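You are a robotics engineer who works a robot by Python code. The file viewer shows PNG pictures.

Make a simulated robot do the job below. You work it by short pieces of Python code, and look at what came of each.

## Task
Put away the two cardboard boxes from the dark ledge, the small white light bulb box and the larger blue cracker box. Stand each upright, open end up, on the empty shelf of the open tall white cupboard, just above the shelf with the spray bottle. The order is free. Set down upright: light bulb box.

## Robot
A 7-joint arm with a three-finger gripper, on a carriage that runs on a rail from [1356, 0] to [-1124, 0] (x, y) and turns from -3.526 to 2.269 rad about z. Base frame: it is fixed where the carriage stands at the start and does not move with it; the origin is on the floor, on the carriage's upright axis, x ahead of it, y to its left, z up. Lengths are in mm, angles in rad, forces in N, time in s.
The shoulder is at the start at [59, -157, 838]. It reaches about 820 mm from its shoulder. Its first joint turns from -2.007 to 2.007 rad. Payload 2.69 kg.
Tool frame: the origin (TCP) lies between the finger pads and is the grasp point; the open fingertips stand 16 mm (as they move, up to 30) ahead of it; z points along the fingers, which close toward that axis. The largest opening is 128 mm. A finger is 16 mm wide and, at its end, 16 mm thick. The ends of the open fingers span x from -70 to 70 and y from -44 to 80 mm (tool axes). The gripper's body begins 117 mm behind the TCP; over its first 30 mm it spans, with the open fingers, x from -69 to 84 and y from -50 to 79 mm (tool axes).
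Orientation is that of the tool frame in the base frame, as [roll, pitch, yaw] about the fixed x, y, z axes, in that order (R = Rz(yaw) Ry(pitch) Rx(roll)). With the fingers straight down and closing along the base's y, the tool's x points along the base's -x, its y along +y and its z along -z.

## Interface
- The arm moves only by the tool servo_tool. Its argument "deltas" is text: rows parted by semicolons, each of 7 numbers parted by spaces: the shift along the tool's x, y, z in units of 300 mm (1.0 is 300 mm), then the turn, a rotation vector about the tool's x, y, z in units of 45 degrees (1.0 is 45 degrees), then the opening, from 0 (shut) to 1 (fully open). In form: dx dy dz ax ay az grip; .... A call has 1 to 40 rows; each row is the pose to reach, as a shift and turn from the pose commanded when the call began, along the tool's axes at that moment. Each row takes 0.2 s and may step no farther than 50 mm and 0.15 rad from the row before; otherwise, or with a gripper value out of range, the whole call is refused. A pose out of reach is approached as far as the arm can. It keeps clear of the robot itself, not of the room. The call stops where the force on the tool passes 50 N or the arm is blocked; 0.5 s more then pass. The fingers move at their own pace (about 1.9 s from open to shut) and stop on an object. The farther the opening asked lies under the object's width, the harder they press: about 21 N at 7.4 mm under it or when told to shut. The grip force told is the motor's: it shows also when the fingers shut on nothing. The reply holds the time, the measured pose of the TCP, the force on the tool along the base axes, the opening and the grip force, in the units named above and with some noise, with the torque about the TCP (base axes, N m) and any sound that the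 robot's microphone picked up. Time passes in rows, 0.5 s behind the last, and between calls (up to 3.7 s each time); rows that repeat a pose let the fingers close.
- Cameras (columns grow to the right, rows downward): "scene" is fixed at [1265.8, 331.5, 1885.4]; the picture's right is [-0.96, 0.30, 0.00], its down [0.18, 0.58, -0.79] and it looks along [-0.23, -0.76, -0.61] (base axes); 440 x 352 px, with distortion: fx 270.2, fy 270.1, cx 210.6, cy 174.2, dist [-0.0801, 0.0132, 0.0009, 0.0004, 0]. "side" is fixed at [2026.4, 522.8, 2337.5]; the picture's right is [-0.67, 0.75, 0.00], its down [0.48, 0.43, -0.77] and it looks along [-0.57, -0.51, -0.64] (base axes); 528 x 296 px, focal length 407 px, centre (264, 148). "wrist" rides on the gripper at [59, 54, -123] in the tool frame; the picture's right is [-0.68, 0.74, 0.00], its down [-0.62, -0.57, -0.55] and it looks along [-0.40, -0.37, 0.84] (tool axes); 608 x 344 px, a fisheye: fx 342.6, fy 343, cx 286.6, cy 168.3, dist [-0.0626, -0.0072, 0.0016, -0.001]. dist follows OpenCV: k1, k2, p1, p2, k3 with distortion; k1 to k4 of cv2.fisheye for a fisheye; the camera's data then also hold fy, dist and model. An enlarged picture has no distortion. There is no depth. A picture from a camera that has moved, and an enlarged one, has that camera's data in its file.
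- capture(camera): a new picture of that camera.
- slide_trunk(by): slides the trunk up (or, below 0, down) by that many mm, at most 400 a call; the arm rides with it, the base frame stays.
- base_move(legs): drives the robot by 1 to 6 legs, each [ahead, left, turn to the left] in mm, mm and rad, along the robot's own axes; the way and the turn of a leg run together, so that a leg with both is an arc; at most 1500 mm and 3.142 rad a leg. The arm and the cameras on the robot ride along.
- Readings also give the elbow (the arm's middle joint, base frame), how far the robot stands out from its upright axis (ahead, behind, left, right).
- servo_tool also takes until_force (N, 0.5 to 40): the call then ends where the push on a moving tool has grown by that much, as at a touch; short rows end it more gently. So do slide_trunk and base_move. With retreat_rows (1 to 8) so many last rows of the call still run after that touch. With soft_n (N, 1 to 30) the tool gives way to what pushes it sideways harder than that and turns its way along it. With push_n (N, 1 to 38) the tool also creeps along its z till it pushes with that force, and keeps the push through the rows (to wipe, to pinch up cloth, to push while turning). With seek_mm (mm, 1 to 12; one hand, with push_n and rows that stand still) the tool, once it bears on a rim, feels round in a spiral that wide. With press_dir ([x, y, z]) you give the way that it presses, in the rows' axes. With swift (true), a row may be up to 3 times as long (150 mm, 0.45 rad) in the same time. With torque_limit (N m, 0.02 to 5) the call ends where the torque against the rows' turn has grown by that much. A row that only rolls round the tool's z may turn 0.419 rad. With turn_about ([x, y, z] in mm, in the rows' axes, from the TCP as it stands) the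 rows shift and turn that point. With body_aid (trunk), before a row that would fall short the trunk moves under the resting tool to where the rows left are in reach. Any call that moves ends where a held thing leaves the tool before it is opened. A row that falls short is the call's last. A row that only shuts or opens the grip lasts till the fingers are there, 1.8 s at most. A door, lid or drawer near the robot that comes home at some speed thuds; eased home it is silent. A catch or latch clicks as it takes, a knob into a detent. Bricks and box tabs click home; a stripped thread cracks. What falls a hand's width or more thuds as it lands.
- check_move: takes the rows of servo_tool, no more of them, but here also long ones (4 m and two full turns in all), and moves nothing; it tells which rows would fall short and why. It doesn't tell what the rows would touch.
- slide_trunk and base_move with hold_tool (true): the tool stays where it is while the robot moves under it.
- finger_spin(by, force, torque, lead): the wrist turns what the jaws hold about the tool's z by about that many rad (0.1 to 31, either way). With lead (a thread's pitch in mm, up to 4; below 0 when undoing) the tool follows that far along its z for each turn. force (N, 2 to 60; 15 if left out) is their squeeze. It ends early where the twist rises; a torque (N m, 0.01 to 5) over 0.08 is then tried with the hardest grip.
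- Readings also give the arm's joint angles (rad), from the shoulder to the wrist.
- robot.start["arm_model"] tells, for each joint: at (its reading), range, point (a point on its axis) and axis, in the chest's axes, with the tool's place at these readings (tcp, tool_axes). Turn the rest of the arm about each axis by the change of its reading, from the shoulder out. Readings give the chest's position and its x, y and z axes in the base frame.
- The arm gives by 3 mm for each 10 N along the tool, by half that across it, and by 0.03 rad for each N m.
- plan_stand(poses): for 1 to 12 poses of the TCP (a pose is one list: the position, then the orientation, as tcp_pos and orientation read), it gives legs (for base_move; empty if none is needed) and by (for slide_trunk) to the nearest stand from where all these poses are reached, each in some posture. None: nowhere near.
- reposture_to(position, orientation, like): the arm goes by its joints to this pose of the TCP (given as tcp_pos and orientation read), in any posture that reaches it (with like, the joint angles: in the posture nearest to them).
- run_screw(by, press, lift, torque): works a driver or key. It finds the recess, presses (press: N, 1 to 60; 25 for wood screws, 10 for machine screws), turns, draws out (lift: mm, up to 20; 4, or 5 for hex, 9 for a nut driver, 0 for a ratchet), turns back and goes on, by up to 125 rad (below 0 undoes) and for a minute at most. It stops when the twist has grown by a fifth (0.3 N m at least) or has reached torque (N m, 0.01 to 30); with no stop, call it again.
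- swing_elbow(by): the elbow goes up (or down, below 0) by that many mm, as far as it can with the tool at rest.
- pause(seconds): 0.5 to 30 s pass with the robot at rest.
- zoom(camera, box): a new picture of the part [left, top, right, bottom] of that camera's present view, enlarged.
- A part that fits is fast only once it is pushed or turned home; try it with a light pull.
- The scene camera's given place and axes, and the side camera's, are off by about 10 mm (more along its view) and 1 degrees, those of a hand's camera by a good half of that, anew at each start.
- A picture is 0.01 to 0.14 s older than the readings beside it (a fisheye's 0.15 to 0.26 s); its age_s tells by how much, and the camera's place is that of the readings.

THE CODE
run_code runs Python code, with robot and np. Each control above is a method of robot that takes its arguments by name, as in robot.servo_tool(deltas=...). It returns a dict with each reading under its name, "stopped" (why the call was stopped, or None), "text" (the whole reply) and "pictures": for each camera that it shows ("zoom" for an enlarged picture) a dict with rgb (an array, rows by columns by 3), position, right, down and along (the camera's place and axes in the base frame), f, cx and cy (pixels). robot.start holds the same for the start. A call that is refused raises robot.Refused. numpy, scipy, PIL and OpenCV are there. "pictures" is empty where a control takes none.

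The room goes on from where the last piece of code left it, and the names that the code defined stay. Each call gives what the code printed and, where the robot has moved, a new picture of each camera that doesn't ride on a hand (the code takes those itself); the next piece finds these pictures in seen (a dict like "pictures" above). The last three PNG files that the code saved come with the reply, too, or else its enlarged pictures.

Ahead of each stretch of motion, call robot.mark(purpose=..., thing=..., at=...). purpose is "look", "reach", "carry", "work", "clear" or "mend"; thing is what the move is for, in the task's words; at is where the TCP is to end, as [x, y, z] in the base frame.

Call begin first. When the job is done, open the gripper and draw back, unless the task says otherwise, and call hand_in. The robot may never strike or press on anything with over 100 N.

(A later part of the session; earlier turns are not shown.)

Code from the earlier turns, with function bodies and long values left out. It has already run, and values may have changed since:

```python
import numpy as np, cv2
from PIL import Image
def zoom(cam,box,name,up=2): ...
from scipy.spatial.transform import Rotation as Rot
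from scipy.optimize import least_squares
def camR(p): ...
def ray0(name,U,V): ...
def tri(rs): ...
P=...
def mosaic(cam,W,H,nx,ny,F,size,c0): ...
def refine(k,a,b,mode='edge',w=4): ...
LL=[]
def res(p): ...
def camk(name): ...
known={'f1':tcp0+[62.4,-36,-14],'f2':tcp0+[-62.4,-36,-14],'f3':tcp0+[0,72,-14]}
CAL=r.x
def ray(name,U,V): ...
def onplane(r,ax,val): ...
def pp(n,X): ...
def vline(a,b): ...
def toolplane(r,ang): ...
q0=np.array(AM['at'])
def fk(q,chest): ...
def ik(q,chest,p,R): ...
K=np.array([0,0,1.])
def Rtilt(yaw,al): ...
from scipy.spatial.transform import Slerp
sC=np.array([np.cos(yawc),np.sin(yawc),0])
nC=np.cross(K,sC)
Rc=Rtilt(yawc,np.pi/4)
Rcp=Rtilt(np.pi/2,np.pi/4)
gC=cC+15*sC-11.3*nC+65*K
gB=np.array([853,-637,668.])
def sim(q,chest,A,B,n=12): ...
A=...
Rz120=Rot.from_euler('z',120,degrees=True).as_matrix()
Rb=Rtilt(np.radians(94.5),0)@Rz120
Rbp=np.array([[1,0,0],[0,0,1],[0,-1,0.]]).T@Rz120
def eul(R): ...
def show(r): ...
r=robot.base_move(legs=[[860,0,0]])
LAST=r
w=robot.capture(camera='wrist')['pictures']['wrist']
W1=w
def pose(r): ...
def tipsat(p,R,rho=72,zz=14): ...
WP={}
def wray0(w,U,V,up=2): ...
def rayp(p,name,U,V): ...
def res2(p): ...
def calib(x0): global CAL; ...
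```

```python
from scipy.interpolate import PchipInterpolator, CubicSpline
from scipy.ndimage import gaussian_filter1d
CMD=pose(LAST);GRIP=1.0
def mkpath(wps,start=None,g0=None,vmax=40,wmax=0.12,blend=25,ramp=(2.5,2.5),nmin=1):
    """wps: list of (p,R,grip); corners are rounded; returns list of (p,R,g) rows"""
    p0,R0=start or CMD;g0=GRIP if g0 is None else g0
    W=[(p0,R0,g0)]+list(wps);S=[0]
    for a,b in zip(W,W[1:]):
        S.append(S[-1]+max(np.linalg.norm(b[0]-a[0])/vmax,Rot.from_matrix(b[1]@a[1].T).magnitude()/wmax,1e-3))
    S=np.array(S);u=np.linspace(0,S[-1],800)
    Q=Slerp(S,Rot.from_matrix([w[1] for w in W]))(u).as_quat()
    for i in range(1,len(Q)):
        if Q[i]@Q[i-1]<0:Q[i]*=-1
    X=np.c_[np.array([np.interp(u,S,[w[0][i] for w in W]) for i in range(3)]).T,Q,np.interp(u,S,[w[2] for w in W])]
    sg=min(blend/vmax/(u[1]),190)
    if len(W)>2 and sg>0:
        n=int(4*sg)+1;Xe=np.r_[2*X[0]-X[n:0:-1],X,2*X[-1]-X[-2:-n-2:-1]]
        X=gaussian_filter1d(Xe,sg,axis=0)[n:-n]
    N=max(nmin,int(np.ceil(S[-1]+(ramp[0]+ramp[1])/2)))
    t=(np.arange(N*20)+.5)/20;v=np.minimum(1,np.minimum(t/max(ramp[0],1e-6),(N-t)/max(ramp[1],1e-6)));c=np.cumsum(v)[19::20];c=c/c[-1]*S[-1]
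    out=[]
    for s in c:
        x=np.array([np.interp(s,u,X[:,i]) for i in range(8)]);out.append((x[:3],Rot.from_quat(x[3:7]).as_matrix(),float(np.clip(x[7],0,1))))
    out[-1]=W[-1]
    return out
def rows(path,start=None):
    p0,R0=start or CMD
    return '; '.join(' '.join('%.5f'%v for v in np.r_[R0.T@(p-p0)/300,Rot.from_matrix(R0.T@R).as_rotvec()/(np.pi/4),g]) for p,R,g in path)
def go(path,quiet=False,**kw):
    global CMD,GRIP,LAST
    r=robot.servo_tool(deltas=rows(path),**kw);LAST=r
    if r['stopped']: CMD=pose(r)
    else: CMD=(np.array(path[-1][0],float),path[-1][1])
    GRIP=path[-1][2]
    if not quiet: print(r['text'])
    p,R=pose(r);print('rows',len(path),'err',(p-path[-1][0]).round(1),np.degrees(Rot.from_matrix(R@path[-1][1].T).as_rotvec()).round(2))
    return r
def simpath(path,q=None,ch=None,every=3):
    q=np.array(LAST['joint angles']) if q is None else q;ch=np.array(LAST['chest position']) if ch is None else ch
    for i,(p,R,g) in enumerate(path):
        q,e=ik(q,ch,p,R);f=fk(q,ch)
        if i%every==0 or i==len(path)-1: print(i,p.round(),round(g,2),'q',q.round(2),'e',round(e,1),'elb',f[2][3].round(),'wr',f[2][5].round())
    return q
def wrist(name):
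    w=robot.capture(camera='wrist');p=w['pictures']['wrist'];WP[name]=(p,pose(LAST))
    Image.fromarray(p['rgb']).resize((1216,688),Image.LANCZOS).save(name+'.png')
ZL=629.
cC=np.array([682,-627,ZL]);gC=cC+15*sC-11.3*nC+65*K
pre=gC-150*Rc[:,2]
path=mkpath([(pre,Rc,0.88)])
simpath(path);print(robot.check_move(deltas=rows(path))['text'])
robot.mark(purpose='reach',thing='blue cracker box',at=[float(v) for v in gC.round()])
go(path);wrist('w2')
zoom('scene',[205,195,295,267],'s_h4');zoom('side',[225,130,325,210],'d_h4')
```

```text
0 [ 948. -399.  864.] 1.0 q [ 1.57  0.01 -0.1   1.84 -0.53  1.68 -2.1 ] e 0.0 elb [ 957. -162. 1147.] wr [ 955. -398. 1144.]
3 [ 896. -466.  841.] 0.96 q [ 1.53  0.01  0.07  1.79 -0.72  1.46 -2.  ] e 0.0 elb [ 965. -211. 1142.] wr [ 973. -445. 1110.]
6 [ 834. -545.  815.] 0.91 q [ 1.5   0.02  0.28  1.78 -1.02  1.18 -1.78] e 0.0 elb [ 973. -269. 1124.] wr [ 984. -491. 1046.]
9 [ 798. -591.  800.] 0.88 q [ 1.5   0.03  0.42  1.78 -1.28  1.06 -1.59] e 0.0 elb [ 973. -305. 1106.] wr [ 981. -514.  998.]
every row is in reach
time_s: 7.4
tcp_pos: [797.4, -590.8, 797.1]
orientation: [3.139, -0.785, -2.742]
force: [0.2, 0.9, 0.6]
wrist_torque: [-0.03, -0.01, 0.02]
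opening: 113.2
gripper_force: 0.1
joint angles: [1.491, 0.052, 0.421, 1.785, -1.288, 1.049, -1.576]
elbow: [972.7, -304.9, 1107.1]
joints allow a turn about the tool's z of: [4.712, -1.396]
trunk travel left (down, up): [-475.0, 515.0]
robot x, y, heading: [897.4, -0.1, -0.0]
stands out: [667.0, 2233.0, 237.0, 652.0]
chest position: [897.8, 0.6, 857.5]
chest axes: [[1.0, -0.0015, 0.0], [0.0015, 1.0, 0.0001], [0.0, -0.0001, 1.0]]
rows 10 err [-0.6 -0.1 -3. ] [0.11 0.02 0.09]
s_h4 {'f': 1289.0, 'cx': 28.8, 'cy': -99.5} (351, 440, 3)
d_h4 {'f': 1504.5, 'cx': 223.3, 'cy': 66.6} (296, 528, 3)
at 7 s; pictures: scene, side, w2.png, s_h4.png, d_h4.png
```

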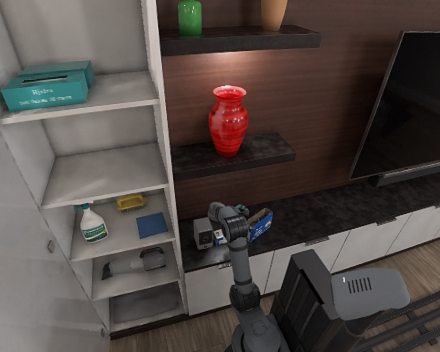

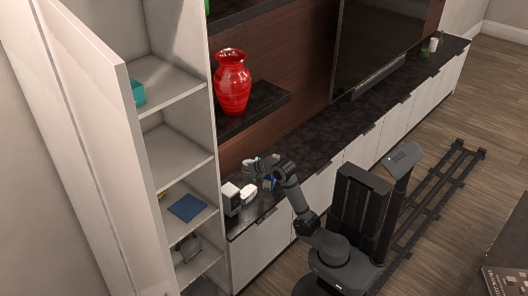

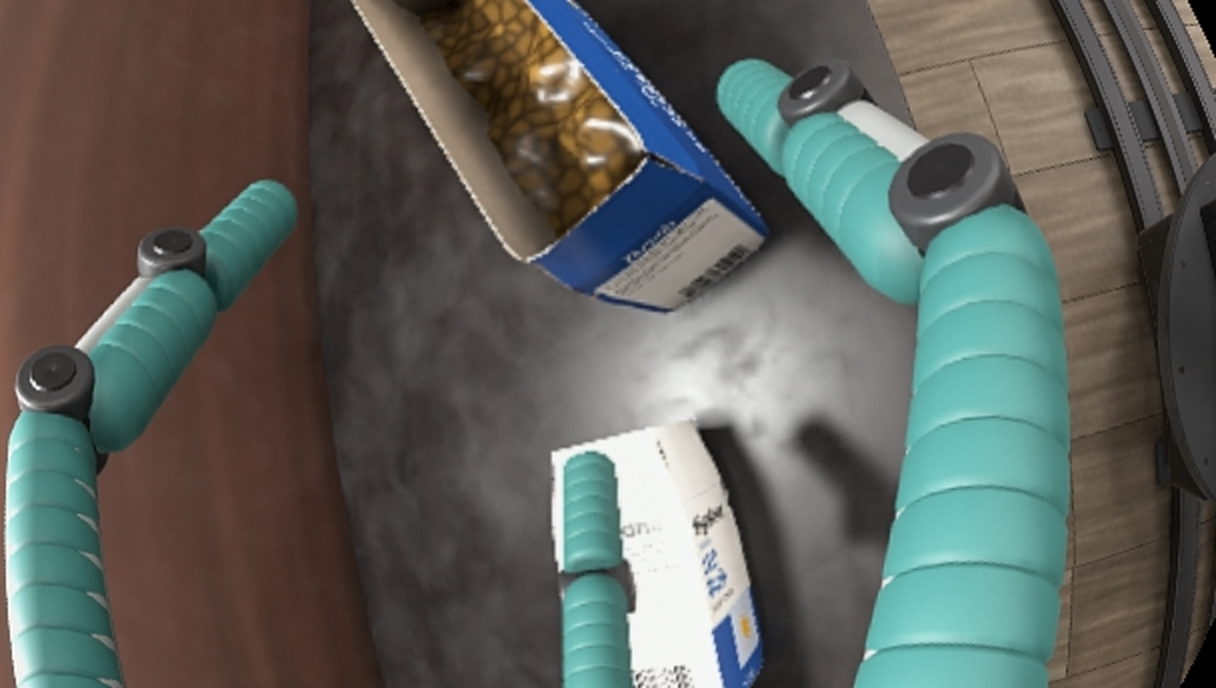

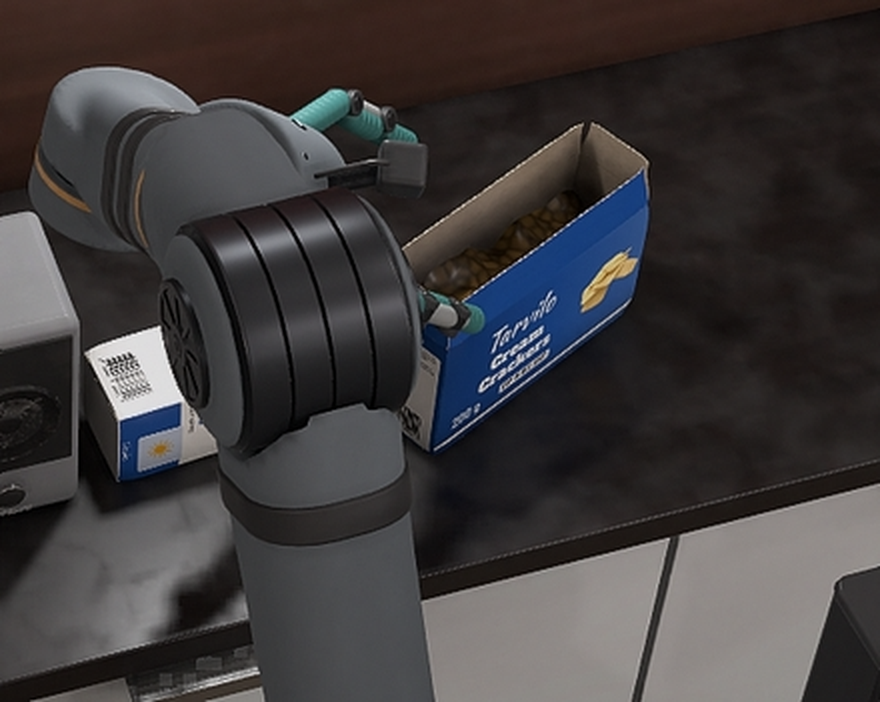

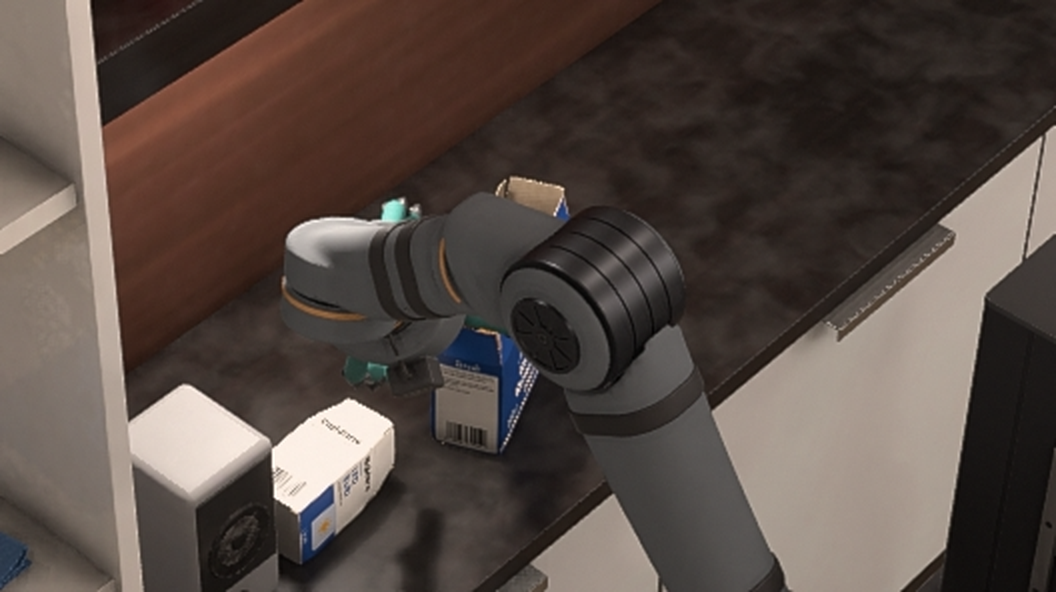

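```python
for k,uv in {'c_t1':(649,153),'c_t2':(526,262),'c_bot':(768,234),'c_lab1':(712,198),'c_lab2':(594,294),'b_fl_tb':(552,451),'b_fl_tf':(654,428),'b_sun':(745,630)}.items():
    o,d=ray('w2',*uv);X=tri([ray(*o_) for o_ in P[k]])[0];print(k,(o+d*((X-o)@d)-X).round(1))
    P[k].append(('w2',)+uv)
T=tipsat(*WP['w1'][1],zz=10)
for n,uv in {'1':(594,503),'2':(240,211),'3':(778,79)}.items():
    o,d=ray('w1',*uv);X=T[n];print(n,(o+d*((X-o)@d)-X).round(1))
calib(CAL)
PX={}
for k,v in P.items():
    X,e=tri([ray(*o) for o in v]);PX[k]=X
    if k[0] in'bcgl':print(k,X.round(),e,'| tool',(Rc.T@(X-gC)).round())
print(onplane(ray('w2',668,312),2,PX['c_bot'][2]))
for q in [(345,583),(264,520),(603,395)]: X=onplane(ray('s_crack',*q),2,PX['c_bot'][2]);print(X.round(),(Rc.T@(X-gC)).round())
for q in [(354,0),(420,115),(505,245),(530,0),(640,135)]: X=onplane(ray('w2',*q),2,PX['c_t1'][2]);print(X.round(),(Rc.T@(X-gC)).round())
```

```text
c_t1 [-0.1 -0.2  0.1]
c_t2 [ 1.4  0.4 -0.6]
c_bot [-0.   2.9 -0.4]
c_lab1 [ 0.8  1.7 -0.6]
c_lab2 [ 1.5 -0.9  0.1]
b_fl_tb [ 0.5 -0.9  0.6]
b_fl_tf [ 0.3 -0.3  0.2]
b_sun [4.7 1.7 1.3]
1 [-2.3 -3.7  0.6]
2 [-1.6 -0.6  0.5]
3 [-2.6 -3.7 -1.4]
[-0.22  0.2   0.76 -0.14  0.36  0.38 -0.15 -0.57  0.32  0.7 ] [-4.8 -0.8 10.6] [ 4.6  5.2 -2.2] [6.4 3.2 2.9]
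b_bot_tf [ 946. -601.  686.] [0.7, 0.5, 0.3] | tool [-174.  -67. -163.]
b_bot_bf [ 946. -600.  633.] [0.5, 0.4, 1.0] | tool [-212.  -66. -126.]
b_fl_tf [ 827. -614.  684.] [0.4, 0.4, 0.2] | tool [-95. -33. -81.]
b_fl_tb [ 830. -660.  682.] [0.2, 0.5, 0.4] | tool [-85. -76. -68.]
b_sun [ 920. -600.  653.] [0.8, 0.8, 2.1, 1.0] | tool [-181.  -56. -123.]
c_bot [ 756. -567.  631.] [0.4, 0.7, 0.4, 1.2] | tool [-98.  38. -10.]
c_t1 [ 754. -571.  757.] [0.4, 0.5, 0.1] | tool [ -7.  35. -96.]
c_t2 [ 772. -616.  756.] [1.4, 0.2, 1.0, 0.6] | tool [ -8. -13. -95.]
c_t3 [ 613. -686.  758.] [0.3, 0.3] | tool [117. -16.  26.]
c_t4 [ 591. -646.  755.] [1.2, 1.2] | tool [119.  29.  32.]
c_lab1 [ 758. -568.  715.] [1.1, 0.1, 0.9, 0.3] | tool [-40.  37. -70.]
c_lab2 [ 778. -614.  714.] [0.7, 0.5, 0.5, 0.9] | tool [-41. -14. -70.]
ledge_fl [1160. -493.  628.] [1.2, 1.1, 1.6] | tool [-385.  -50. -291.]
cloth [1349. -569.  863.] [0.4, 0.4] | tool [-321. -192. -560.]
g1 [1013. -432.  848.] [1.0, 1.0] | tool [-150.   63. -367.]
g2 [ 890. -429.  851.] [0.1, 0.1] | tool [ -68.  114. -290.]
g3 [ 952. -322.  851.] [1.1, 1.1] | tool [-138.  188. -360.]
[ 778.06528475 -618.69300674  631.48134483]
[ 756. -567.  631.] [-98.  38. -10.]
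[ 779. -613.  631.] [-101.  -13.  -12.]
[ 587. -638.  631.] [ 32.  37. 120.]
[ 641. -676.  757.] [ 95. -18.   6.]
[ 712. -646.  757.] [ 41. -18. -48.]
[ 766. -620.  757.] [ -2. -15. -91.]
[ 688. -598.  757.] [ 44.  36. -46.]
[ 748. -573.  757.] [ -3.  36. -92.]
at 7 s; pictures: none, as the robot has not moved
```

```python
gC=gC-1*nC+4*K
robot.mark(purpose='reach',thing='blue cracker box',at=[float(v) for v in gC.round()])
path=mkpath([(gC,Rc,0.86)],vmax=28,ramp=(2,4))
path+=[(gC,Rc,0.86),(gC,Rc,71/128)]
go(path);wrist('w3')
zoom('scene',[215,195,295,259],'s_h5');zoom('side',[225,140,315,200],'d_h5')
```

```text
time_s: 10.5
tcp_pos: [701.9, -632.2, 697.6]
orientation: [3.133, -0.786, -2.74]
force: [1.1, -0.9, 1.9]
mean force: [0.21, -0.75, 0.64]
wrist_torque: [0.06, 0.04, 0.05]
opening: 86.4
gripper_force: 21.2
joint angles: [1.618, 0.117, 0.754, 1.642, -1.452, 0.799, -1.353]
elbow: [913.5, -374.8, 1041.8]
joints allow a turn about the tool's z of: [5.585, -1.571]
trunk travel left (down, up): [-475.0, 515.0]
robot x, y, heading: [897.4, 0.0, -0.0]
stands out: [667.0, 2233.0, 237.0, 686.0]
chest position: [899.7, 0.7, 858.7]
chest axes: [[1.0, -0.0015, -0.0002], [0.0015, 1.0, -0.0001], [0.0002, 0.0001, 1.0]]
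rows 11 err [ 1.3  0.4 -0.4] [ 0.31  0.17 -0.04]
s_h5 {'f': 1452.1, 'cx': -22.0, 'cy': -112.1} (351, 440, 3)
d_h5 {'f': 2006.0, 'cx': 234.4, 'cy': 39.5} (296, 528, 3)
at 11 s; pictures: scene, side, w3.png, s_h5.png, d_h5.png
```

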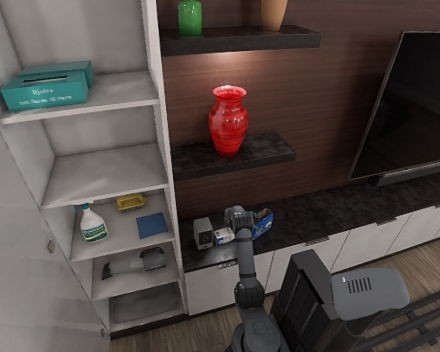

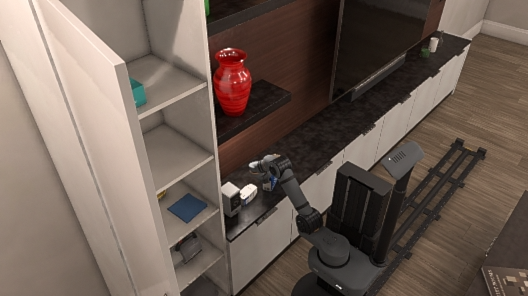

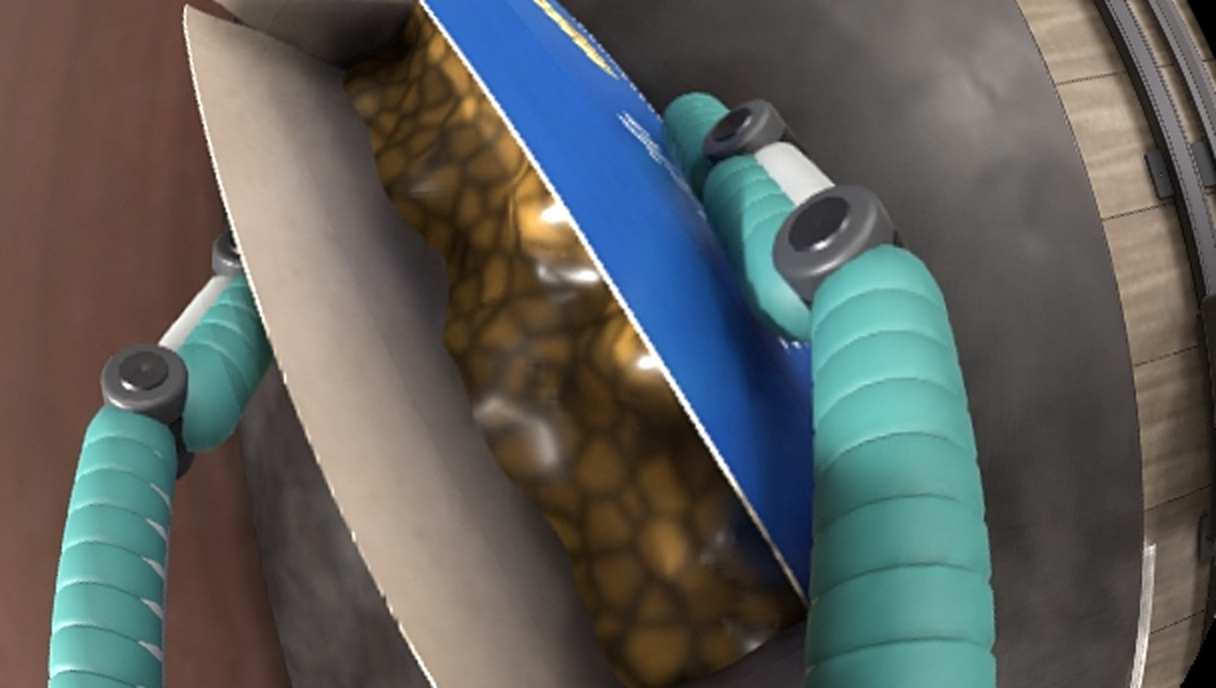

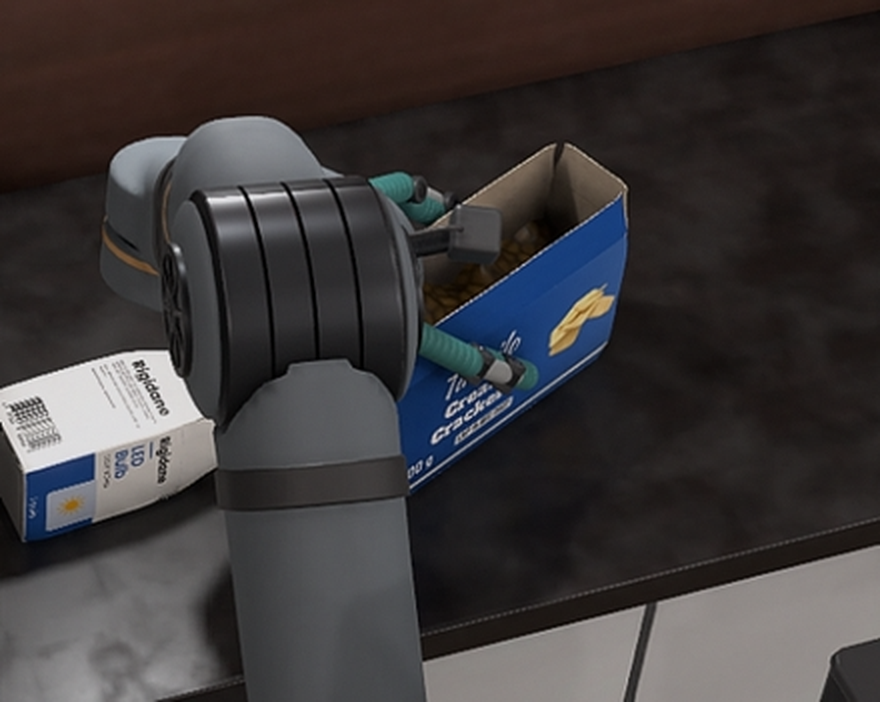

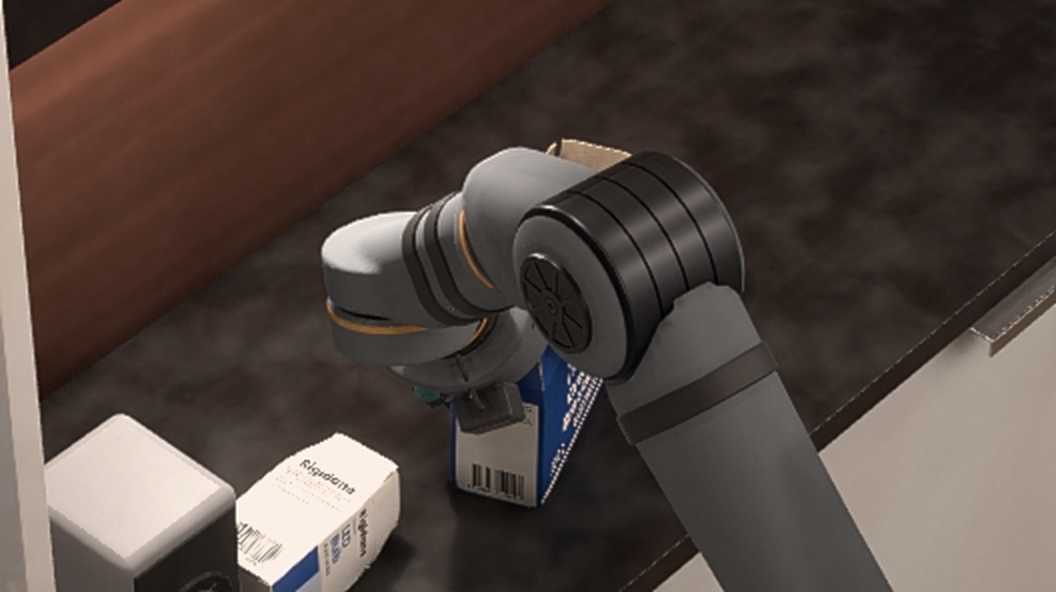

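```python
pG,RG_=pose(LAST)
for q,zz in [((560,144),758),((627,188),755),((610,355),631)]:
    X=onplane(ray('s_h5',*q),2,zz);print(X.round(),(RG_.T@(X-pG)).round())
for q in [(537,507),(455,490)]:
    X=onplane(ray('d_h5',*q),2,631);print(X.round(),(RG_.T@(X-pG)).round())
for q in [(187,5),(280,370),(430,680),(424,0),(600,275),(805,600)]: X=onplane(ray('w3',*q),2,757);print('rim',X.round(),(RG_.T@(X-pG)).round())
# box corners in the tool frame
cor=np.array([cC+a*92*sC+b*30*nC+c*K for a in(-1,1) for b in(-1,1) for c in(0,128)]);corT=(cor-pG)@RG_
Rmid=Rtilt(np.radians(45),np.pi/4)
carry=[(gC+[0,0,45],Rc,GRIP),(A(775,-470,790),Rtilt(np.radians(30),np.pi/4),GRIP),(A(1000,-385,850),Rtilt(np.radians(58),np.pi/4),GRIP),(A(1315,-385,885),Rcp,GRIP)]
path=mkpath(carry,vmax=38,blend=35,ramp=(4,4))
simpath(path,every=2)
for p,R,g in path[::2]:
    c=corT@R.T+p;print(c.min(0).round(),c.max(0).round())
print(robot.check_move(deltas=rows(path))['text'])
```

```text
[ 611. -681.  758.] [115.  -9.  30.]
[ 589. -642.  755.] [117.  35.  36.]
[ 586. -631.  631.] [ 28.  46. 122.]
[ 758. -567.  631.] [-102.   38.   -7.]
[ 780. -612.  631.] [-104.  -12.  -10.]
rim [ 615. -684.  757.] [113. -13.  29.]
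rim [ 710. -646.  757.] [ 40. -15. -44.]
rim [ 757. -625.  757.] [  4. -14. -80.]
rim [ 664. -609.  757.] [ 61.  36. -23.]
rim [ 710. -591.  757.] [ 25.  36. -59.]
rim [ 747. -575.  757.] [ -3.  36. -87.]
0 [ 701. -632.  702.] 0.55 q [ 1.62  0.12  0.74  1.65 -1.45  0.79 -1.36] e 0.0 elb [ 915. -373. 1046.] wr [ 884. -555.  900.]
2 [ 706. -621.  731.] 0.55 q [ 1.62  0.12  0.65  1.7  -1.4   0.81 -1.43] e 0.0 elb [ 919. -355. 1067.] wr [ 888. -543.  929.]
4 [ 728. -572.  760.] 0.55 q [ 1.59  0.13  0.43  1.97 -1.46  0.77 -1.35] e 0.0 elb [ 934. -305. 1106.] wr [ 907. -487.  958.]
6 [ 760. -507.  780.] 0.55 q [ 1.55  0.13  0.17  2.29 -1.54  0.74 -1.25] e 0.0 elb [ 953. -239. 1136.] wr [ 934. -412.  978.]
8 [ 808. -460.  798.] 0.55 q [ 1.47  0.11 -0.08  2.5  -1.49  0.75 -1.32] e 0.0 elb [ 975. -168. 1148.] wr [ 972. -348.  996.]
10 [ 876. -432.  817.] 0.55 q [ 1.32  0.1  -0.29  2.57 -1.36  0.82 -1.5 ] e 13.5 elb [ 991. -103. 1144.] wr [1022. -301. 1020.]
12 [ 944. -406.  835.] 0.55 q [ 0.75  0.85 -0.31  2.54 -1.2   0.59 -1.82] e 14.3 elb [1076.  -52. 1143.] wr [1069. -258. 1028.]
14 [1015. -388.  851.] 0.55 q [ 0.38  1.13 -0.31  2.45 -1.1   0.6  -1.97] e 0.1 elb [1102.   -2. 1143.] wr [1116. -217. 1048.]
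16 [1089. -385.  860.] 0.55 q [ 0.23  1.03 -0.27  2.37 -1.12  0.71 -1.94] e 0.0 elb [1099.    6. 1145.] wr [1166. -203. 1058.]
18 [1165. -385.  868.] 0.55 q [ 0.12  0.92 -0.19  2.26 -1.13  0.79 -1.93] e 0.0 elb [1106.   -2. 1147.] wr [1217. -194. 1066.]
20 [1240. -385.  877.] 0.55 q [ 0.06  0.82 -0.09  2.12 -1.12  0.85 -1.96] e 0.0 elb [1123.  -16. 1148.] wr [1266. -189. 1075.]
22 [1296. -385.  883.] 0.55 q [ 0.03  0.74 -0.    2.   -1.1   0.88 -2.01] e 0.0 elb [1141.  -28. 1146.] wr [1303. -187. 1081.]
24 [1315. -385.  885.] 0.55 q [ 0.03  0.72  0.03  1.96 -1.09  0.89 -2.03] e 0.0 elb [1148.  -33. 1145.] wr [1315. -187. 1083.]
[ 584. -690.  633.] [ 778. -563.  762.]
[ 589. -681.  662.] [ 782. -552.  791.]
[ 612. -635.  691.] [ 804. -501.  820.]
[ 644. -574.  711.] [ 835. -433.  839.]
[ 695. -535.  730.] [ 881. -382.  858.]
[ 767. -518.  748.] [ 943. -349.  876.]
[ 843. -502.  766.] [1006. -321.  895.]
[ 923. -490.  782.] [1069. -301.  910.]
[1008. -492.  791.] [1135. -299.  919.]
[1095. -494.  799.] [1202. -301.  928.]
[1183. -495.  808.] [1268. -304.  936.]
[1250. -494.  814.] [1317. -308.  942.]
[1272. -493.  816.] [1333. -309.  945.]
every row is in reach
at 11 s; pictures: scene, side
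```

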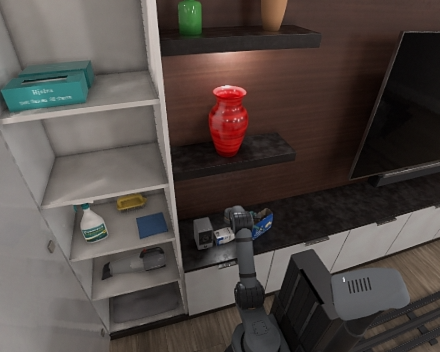

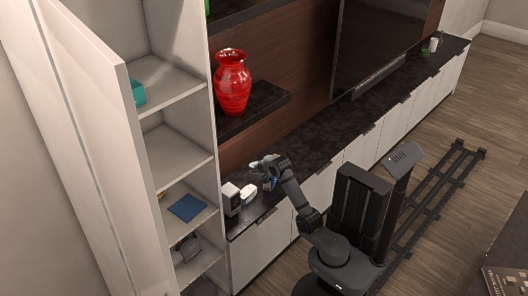

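```python
OBS={'bulb':([822,-665,629],[950,-597,690]),'spk':([968,-692,629],[1056,-592,790]),'cupside':([1160,-900,0],[1184,-524,2100]),
'float':([525,-870,1118],[1160,-627,1178]),'shelf':([1184,-885,1178],[1675,-531,1199]),'upper':([1184,-885,1538],[1675,-531,1560]),'shelf2':([1184,-885,815],[1675,-531,840]),
'left':([1672,-885,0],[1740,-50,2050]),'ledge':([-2000,-870,0],[1160,-491,630]),'wall':([-2000,-1000,0],[1700,-855,2500])}
def dist(pts,rad=0,skip=()):
    o={}
    for k,(a,b) in OBS.items():
        if k in skip: continue
        o[k]=(np.linalg.norm(np.maximum(0,np.maximum(np.array(a)-pts,pts-np.array(b))),axis=1)-rad).min()
    k=min(o,key=o.get);return k,round(o[k])
def handpts(g):
    rho=g*64+8;P_=[];r_=[]
    dz=np.sqrt(76**2-(rho+7-35)**2)-62
    for a in np.radians([90,210,330]):
        e=np.array([np.cos(a),np.sin(a),0])
        for z in np.linspace(-60,10,8): P_.append(e*rho+[0,0,z+dz]);r_.append(9)
        for z in(-63,-20): P_.append(e*(rho+7)+[0,0,z+dz]);r_.append(13)
    for z in(-150,-190,-235,-280): P_.append([0,0,z]);r_.append(58)
    P_+=[[68,62,-130],[-52,35,-128]];r_+=[24,28]
    return np.array(P_,float),np.array(r_)
def clear(path,held=None,skip=(),every=2):
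    for i,(p,R,g) in enumerate(path):
        if i%every and i!=len(path)-1: continue
        h,r_=handpts(g);print(i,p.round(),'hand',dist(h@R.T+p,r_,skip),'held',None if held is None else dist(held@R.T+p,0,skip))
boxC=(np.array([cC+a*92*sC+b*30*nC+c*K for a in np.linspace(-1,1,9) for b in(-1,0,1) for c in(1,40,80,128)])-pG)@RG_
Y=lambda d:Rtilt(np.radians(d),np.pi/4)
carry=[(gC+[0,0,70],Rc,GRIP),(A(810,-525,855),Y(24),GRIP),(A(1020,-460,900),Y(36),GRIP),(A(1190,-405,905),Y(60),GRIP),(A(1315,-380,893),Rcp,GRIP)]
path=mkpath(carry,vmax=38,blend=35,ramp=(4,4))
simpath(path,every=2);clear(path,boxC,skip=('ledge',))
print(robot.check_move(deltas=rows(path))['text'])
```

```text
0 [ 701. -632.  703.] 0.55 q [ 1.62  0.12  0.74  1.64 -1.44  0.8  -1.36] e 0.0 elb [ 915. -373. 1046.] wr [ 883. -556.  901.]
2 [ 703. -630.  738.] 0.55 q [ 1.62  0.11  0.66  1.63 -1.35  0.84 -1.51] e 0.0 elb [ 918. -358. 1063.] wr [ 886. -554.  936.]
4 [ 727. -606.  787.] 0.55 q [ 1.59  0.1   0.49  1.71 -1.28  0.92 -1.62] e 0.0 elb [ 936. -322. 1095.] wr [ 910. -529.  985.]
6 [ 772. -562.  825.] 0.55 q [ 1.52  0.09  0.29  1.88 -1.26  1.   -1.65] e 0.0 elb [ 963. -271. 1124.] wr [ 954. -483. 1023.]
8 [ 825. -524.  855.] 0.55 q [ 1.43  0.06  0.11  1.99 -1.24  1.13 -1.7 ] e 0.0 elb [ 987. -222. 1140.] wr [1004. -440. 1053.]
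10 [ 892. -500.  872.] 0.55 q [ 1.3   0.02  0.01  2.03 -1.24  1.26 -1.73] e 0.0 elb [1011. -188. 1145.] wr [1065. -405. 1070.]
12 [ 961. -478.  887.] 0.55 q [ 1.16 -0.02 -0.04  2.03 -1.26  1.41 -1.76] e 0.0 elb [1032. -165. 1147.] wr [1128. -371. 1085.]
14 [1031. -456.  899.] 0.55 q [ 1.02 -0.07 -0.06  2.   -1.27  1.53 -1.78] e 0.0 elb [1052. -147. 1147.] wr [1186. -334. 1097.]
16 [1101. -434.  902.] 0.55 q [ 0.89 -0.14 -0.08  2.   -1.28  1.57 -1.79] e 0.0 elb [1067. -130. 1148.] wr [1235. -288. 1100.]
18 [1170. -412.  904.] 0.55 q [ 0.78 -0.2  -0.07  1.99 -1.28  1.57 -1.8 ] e 0.0 elb [1083. -118. 1148.] wr [1276. -245. 1102.]
20 [1231. -397.  901.] 0.55 q [ 0.72 -0.27 -0.07  2.   -1.26  1.48 -1.81] e 0.0 elb [1092. -110. 1148.] wr [1299. -211. 1099.]
22 [1284. -386.  896.] 0.55 q [ 0.7  -0.33 -0.06  2.01 -1.24  1.35 -1.83] e 0.0 elb [1095. -107. 1147.] wr [1310. -190. 1094.]
24 [1312. -381.  893.] 0.55 q [ 0.7  -0.37 -0.05  2.01 -1.22  1.27 -1.85] e 0.0 elb [1098. -107. 1147.] wr [1314. -183. 1091.]
25 [1315. -380.  893.] 0.55 q [ 0.7  -0.37 -0.05  2.01 -1.22  1.26 -1.85] e 0.0 elb [1099. -107. 1147.] wr [1315. -182. 1091.]
0 [ 701. -632.  703.] hand ('bulb', 40) held ('bulb', 45)
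2 [ 703. -630.  738.] hand ('bulb', 58) held ('bulb', 42)
4 [ 727. -606.  787.] hand ('bulb', 75) held ('bulb', 35)
6 [ 772. -562.  825.] hand ('bulb', 90) held ('bulb', 75)
8 [ 825. -524.  855.] hand ('spk', 110) held ('spk', 107)
10 [ 892. -500.  872.] hand ('cupside', 94) held ('spk', 101)
12 [ 961. -478.  887.] hand ('cupside', 88) held ('spk', 87)
14 [1031. -456.  899.] hand ('cupside', 83) held ('spk', 69)
16 [1101. -434.  902.] hand ('cupside', 66) held ('spk', 80)
18 [1170. -412.  904.] hand ('cupside', 55) held ('cupside', 34)
20 [1231. -397.  901.] hand ('cupside', 87) held ('shelf2', 26)
22 [1284. -386.  896.] hand ('shelf2', 111) held ('shelf2', 35)
24 [1312. -381.  893.] hand ('shelf2', 116) held ('shelf2', 42)
25 [1315. -380.  893.] hand ('shelf2', 117) held ('shelf2', 43)
every row is in reach
at 11 s; pictures: scene, side
```

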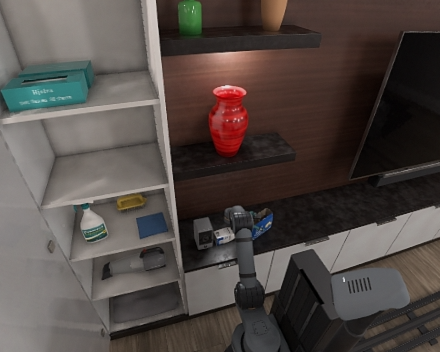

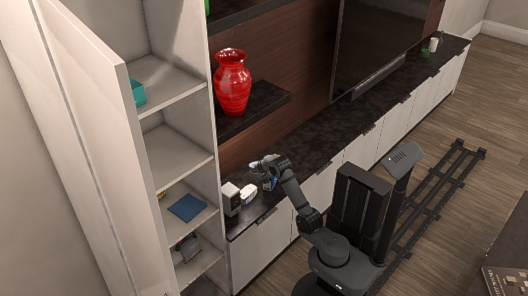

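```python
carry=[(gC+[0,0,75],Rc,GRIP),(A(810,-525,855),Y(24),GRIP),(A(1020,-455,900),Y(36),GRIP),(A(1190,-392,905),Y(60),GRIP),(A(1315,-375,893),Rcp,GRIP)]
path=mkpath(carry,vmax=38,blend=35,ramp=(4,4))
robot.mark(purpose='carry',thing='blue cracker box',at=[1315,-660,1266])
go(path);wrist('w4')
zoom('scene',[100,150,260,300],'s_h6');zoom('side',[150,140,330,260],'d_h6')
```

```text
time_s: 16.2
tcp_pos: [1314.8, -374.7, 894.6]
orientation: [-3.141, -0.785, -1.573]
force: [0.4, -0.6, -3.0]
wrist_torque: [0.02, -0.03, 0.0]
opening: 86.0
gripper_force: 21.1
joint angles: [0.693, -0.382, -0.059, 2.012, -1.22, 1.279, -1.857]
elbow: [1094.8, -106.1, 1146.3]
joints allow a turn about the tool's z of: [4.887, -1.047]
trunk travel left (down, up): [-475.0, 515.0]
robot x, y, heading: [897.4, 0.0, -0.0]
stands out: [667.0, 2233.0, 237.0, 432.0]
chest position: [899.7, 0.6, 858.6]
chest axes: [[1.0, -0.0015, -0.0002], [0.0015, 1.0, 0.0001], [0.0002, -0.0001, 1.0]]
rows 26 err [-0.2  0.3  1.6] [ 0.02 -0.02 -0.1 ]
s_h6 {'f': 614.6, 'cx': 292.4, 'cy': 55.9} (351, 440, 3)
d_h6 {'f': 1003.0, 'cx': 323.2, 'cy': 19.7} (296, 528, 3)
at 16 s; pictures: scene, side, w4.png, s_h6.png, d_h6.png
```

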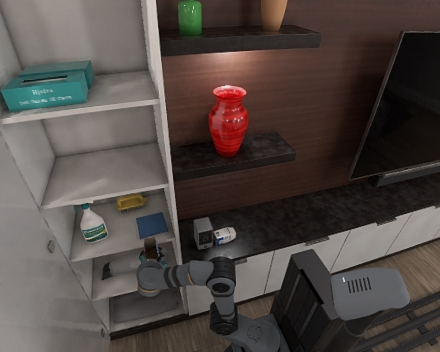

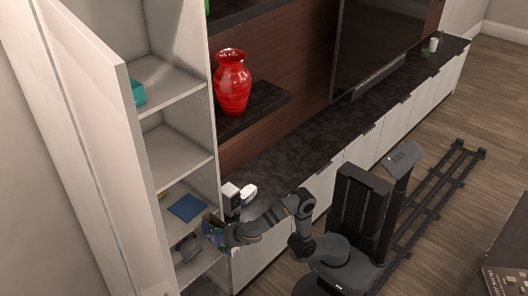

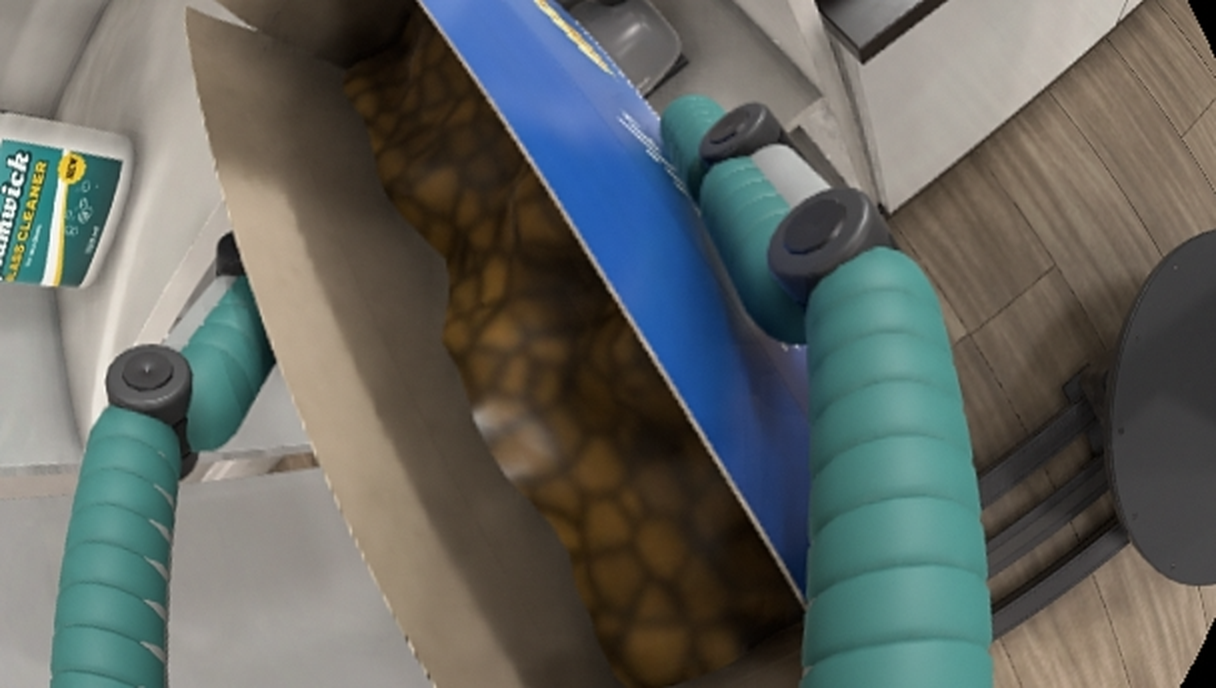

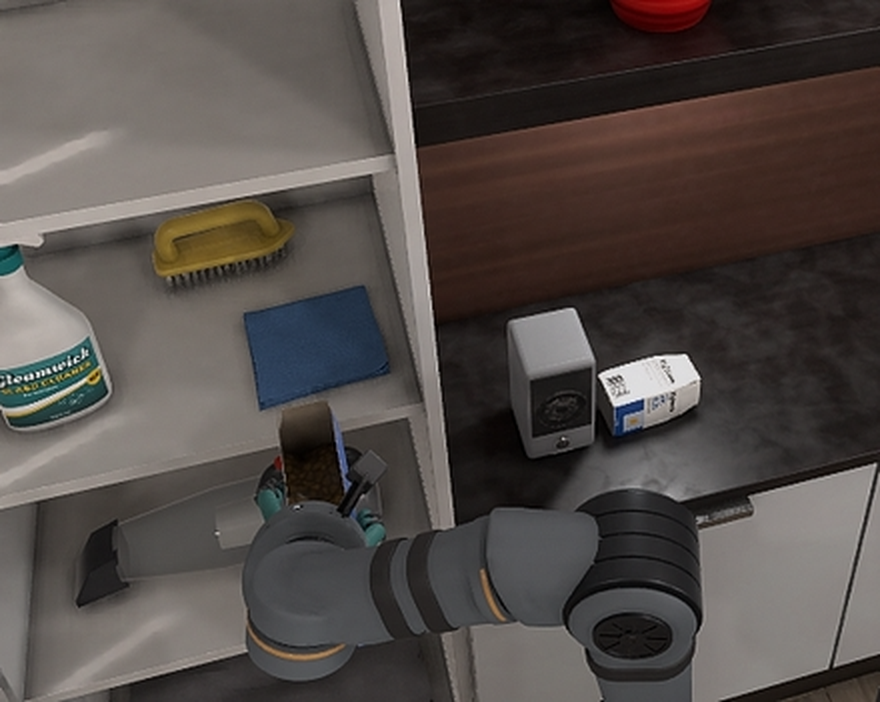

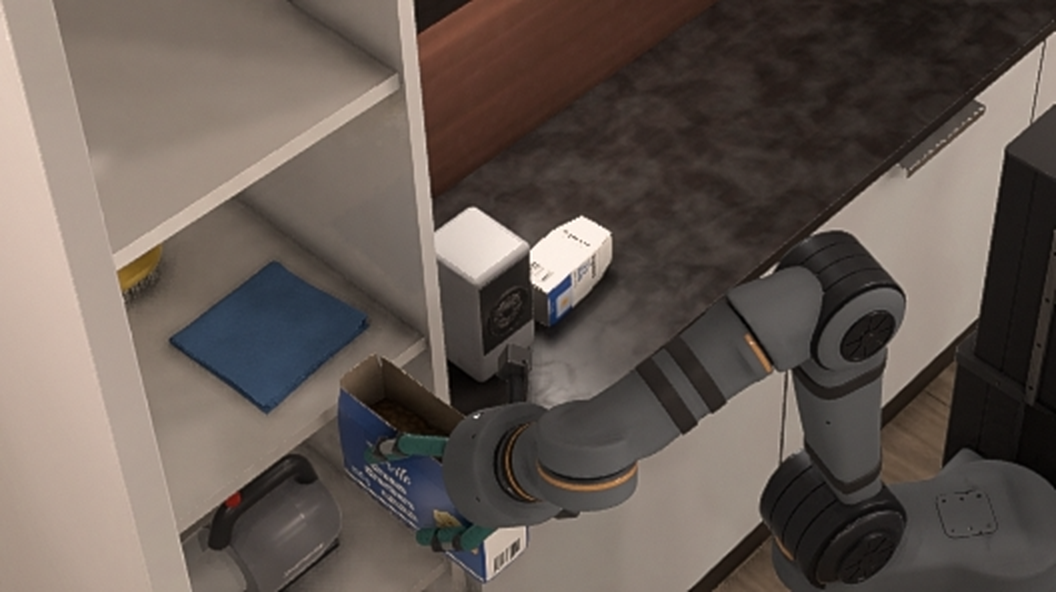

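```python
robot.mark(purpose='carry',thing='blue cracker box',at=[1315,-660,1266])
r=robot.slide_trunk(by=400);show(r);LAST=r
print(CMD[0],pose(r)[0]);CMD=(CMD[0]+K*(r['chest position'][2]-858.2),CMD[1])
wrist('w5')
zoom('scene',[30,110,210,260],'s_h7');zoom('side',[140,90,290,220],'d_h7')
```

```text
time_s: 21.6
tcp_pos: [1315.4, -373.5, 1294.0]
orientation: [-3.141, -0.785, -1.573]
force: [0.0, 0.2, -2.0]
wrist_torque: [0.04, -0.02, -0.05]
opening: 86.0
gripper_force: 20.6
joint angles: [0.714, -0.415, -0.056, 2.007, -1.223, 1.292, -1.852]
elbow: [1094.7, -106.1, 1546.5]
trunk travel left (down, up): [-875.0, 115.0]
robot x, y, heading: [897.4, 0.0, -0.0]
stands out: [667.0, 2233.0, 237.0, 432.0]
chest position: [898.3, 0.3, 1257.1]
chest axes: [[1.0, -0.0015, -0.0002], [0.0015, 1.0, 0.0002], [0.0002, -0.0002, 1.0]]
[1315. -375.  893.] [1315.4 -373.5 1294. ]
s_h7 {'f': 604.8, 'cx': 431.9, 'cy': 150.1} (351, 440, 3)
d_h7 {'f': 925.9, 'cx': 375.6, 'cy': 132.1} (296, 528, 3)
at 22 s; pictures: scene, side, w5.png, s_h7.png, d_h7.png
```

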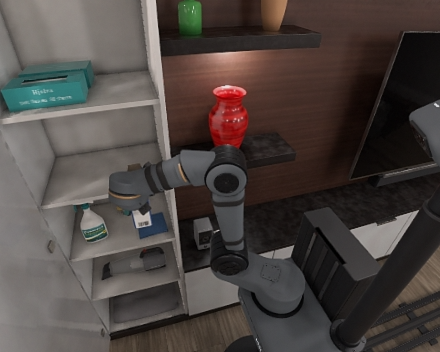

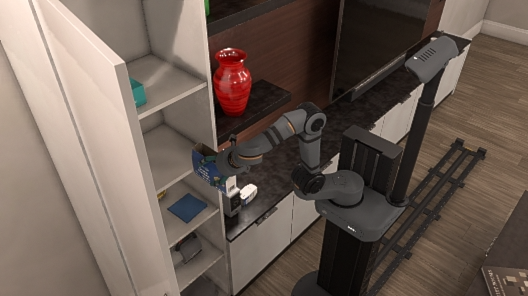

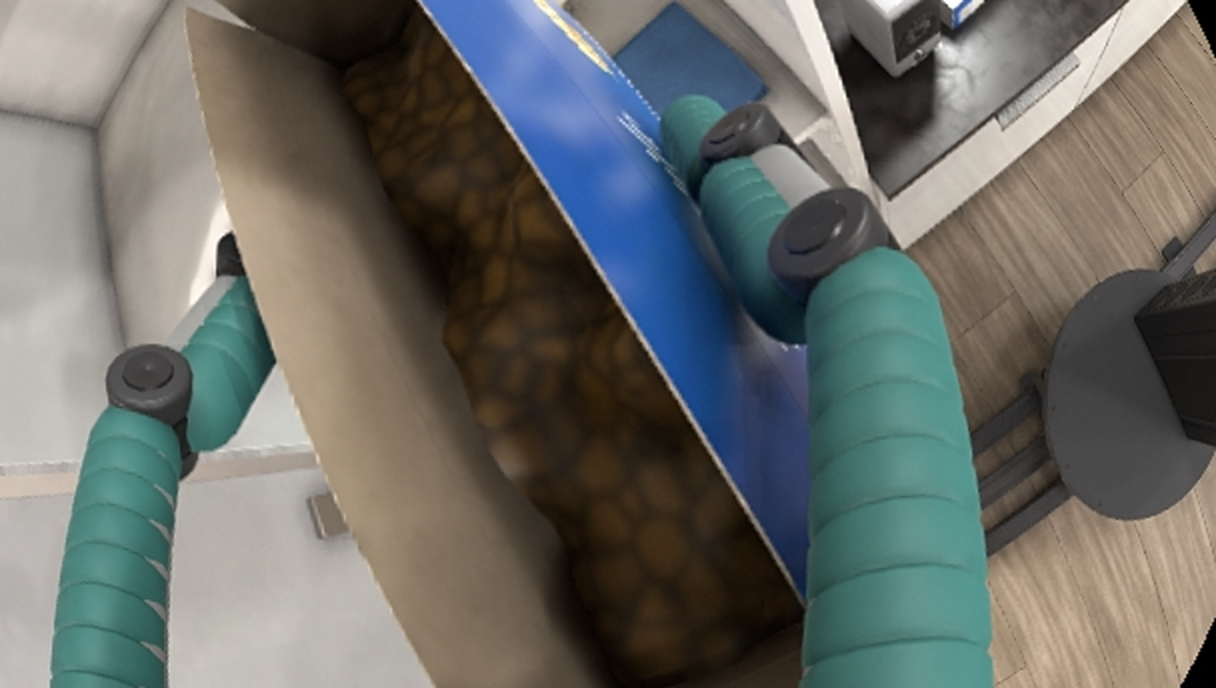

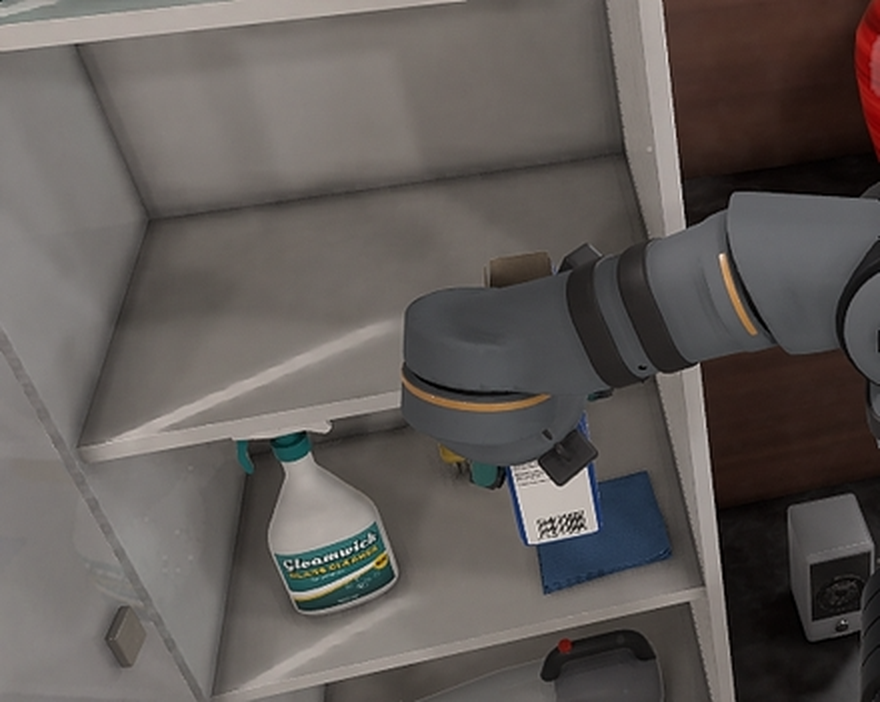

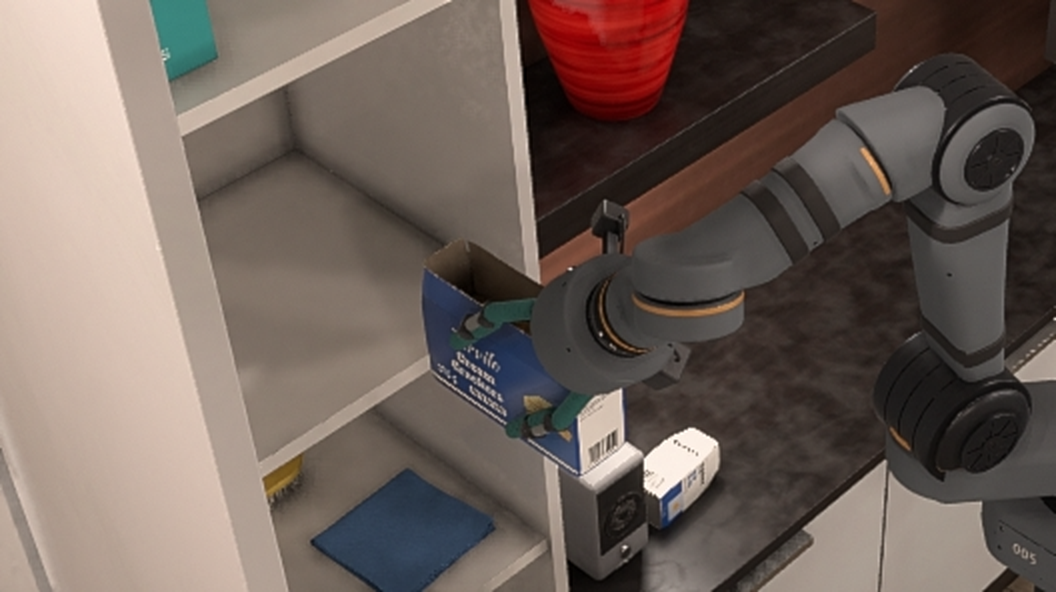

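```python
for a,b in [((528,546),(581,475)),((599,532),(624,442))]: print(tri([ray('s_h7',*a),ray('d_h7',*b)]))
print(onplane(ray('d_h7',430,372),0,1330), PX['sh_fr'],PX['up_fr'])
c=corT@CMD[1].T+CMD[0];print(c.min(0),c.max(0))
CMD=(A(1315,-374,1293.5),Rcp)
path=mkpath([(A(1315,-630,1289),Rcp,GRIP),(A(1315,-652,1273),Rcp,GRIP)],vmax=36,blend=14,ramp=(3,5))
simpath(path,every=2);clear(path,boxC);print(robot.check_move(deltas=rows(path))['text'])
```

```text
(array([1326.07175751, -298.73554784, 1225.05674334]), [0.0, 0.0])
(array([1275.28478079, -298.89134447, 1225.01640268]), [0.9, 0.9])
[1330.         -486.33038012 1227.30970862] [1183.62372644 -531.97515924 1197.38354662] [1182.99645346 -531.17859798 1557.88375069]
[1272.11218311 -483.41718176 1222.97656853] [1333.01282163 -299.29748407 1351.45191879]
0 [1315. -380. 1293.] 0.55 q [ 0.73 -0.41 -0.04  2.   -1.22  1.28 -1.86] e 0.0 elb [1097. -111. 1546.] wr [1315. -182. 1491.]
2 [1315. -427. 1293.] 0.55 q [ 0.81 -0.38  0.03  1.91 -1.19  1.18 -1.92] e 0.0 elb [1107. -132. 1543.] wr [1315. -229. 1491.]
4 [1315. -498. 1291.] 0.55 q [ 0.91 -0.32  0.17  1.74 -1.12  1.07 -2.03] e 0.0 elb [1123. -170. 1534.] wr [1315. -300. 1489.]
6 [1315. -569. 1290.] 0.55 q [ 0.99 -0.26  0.33  1.51 -1.03  1.02 -2.19] e 0.0 elb [1140. -215. 1517.] wr [1315. -371. 1488.]
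8 [1315. -625. 1287.] 0.55 q [ 1.03 -0.21  0.49  1.27 -0.96  1.03 -2.35] e 0.0 elb [1154. -255. 1494.] wr [1315. -427. 1485.]
10 [1315. -649. 1275.] 0.55 q [ 1.04 -0.19  0.57  1.18 -0.93  1.01 -2.39] e 0.0 elb [1160. -274. 1480.] wr [1315. -451. 1473.]
11 [1315. -652. 1273.] 0.55 q [ 1.04 -0.19  0.58  1.17 -0.93  1.01 -2.39] e 0.0 elb [1160. -276. 1478.] wr [1315. -454. 1471.]
0 [1315. -380. 1293.] hand ('shelf', 142) held ('shelf', 50)
2 [1315. -427. 1293.] hand ('shelf', 108) held ('shelf', 26)
4 [1315. -498. 1291.] hand ('shelf', 57) held ('shelf', 24)
6 [1315. -569. 1290.] hand ('shelf', 40) held ('shelf', 23)
8 [1315. -625. 1287.] hand ('shelf', 37) held ('shelf', 20)
10 [1315. -649. 1275.] hand ('shelf', 24) held ('shelf', 8)
11 [1315. -652. 1273.] hand ('shelf', 23) held ('shelf', 6)
every row is in reach
at 22 s; pictures: scene, side
```

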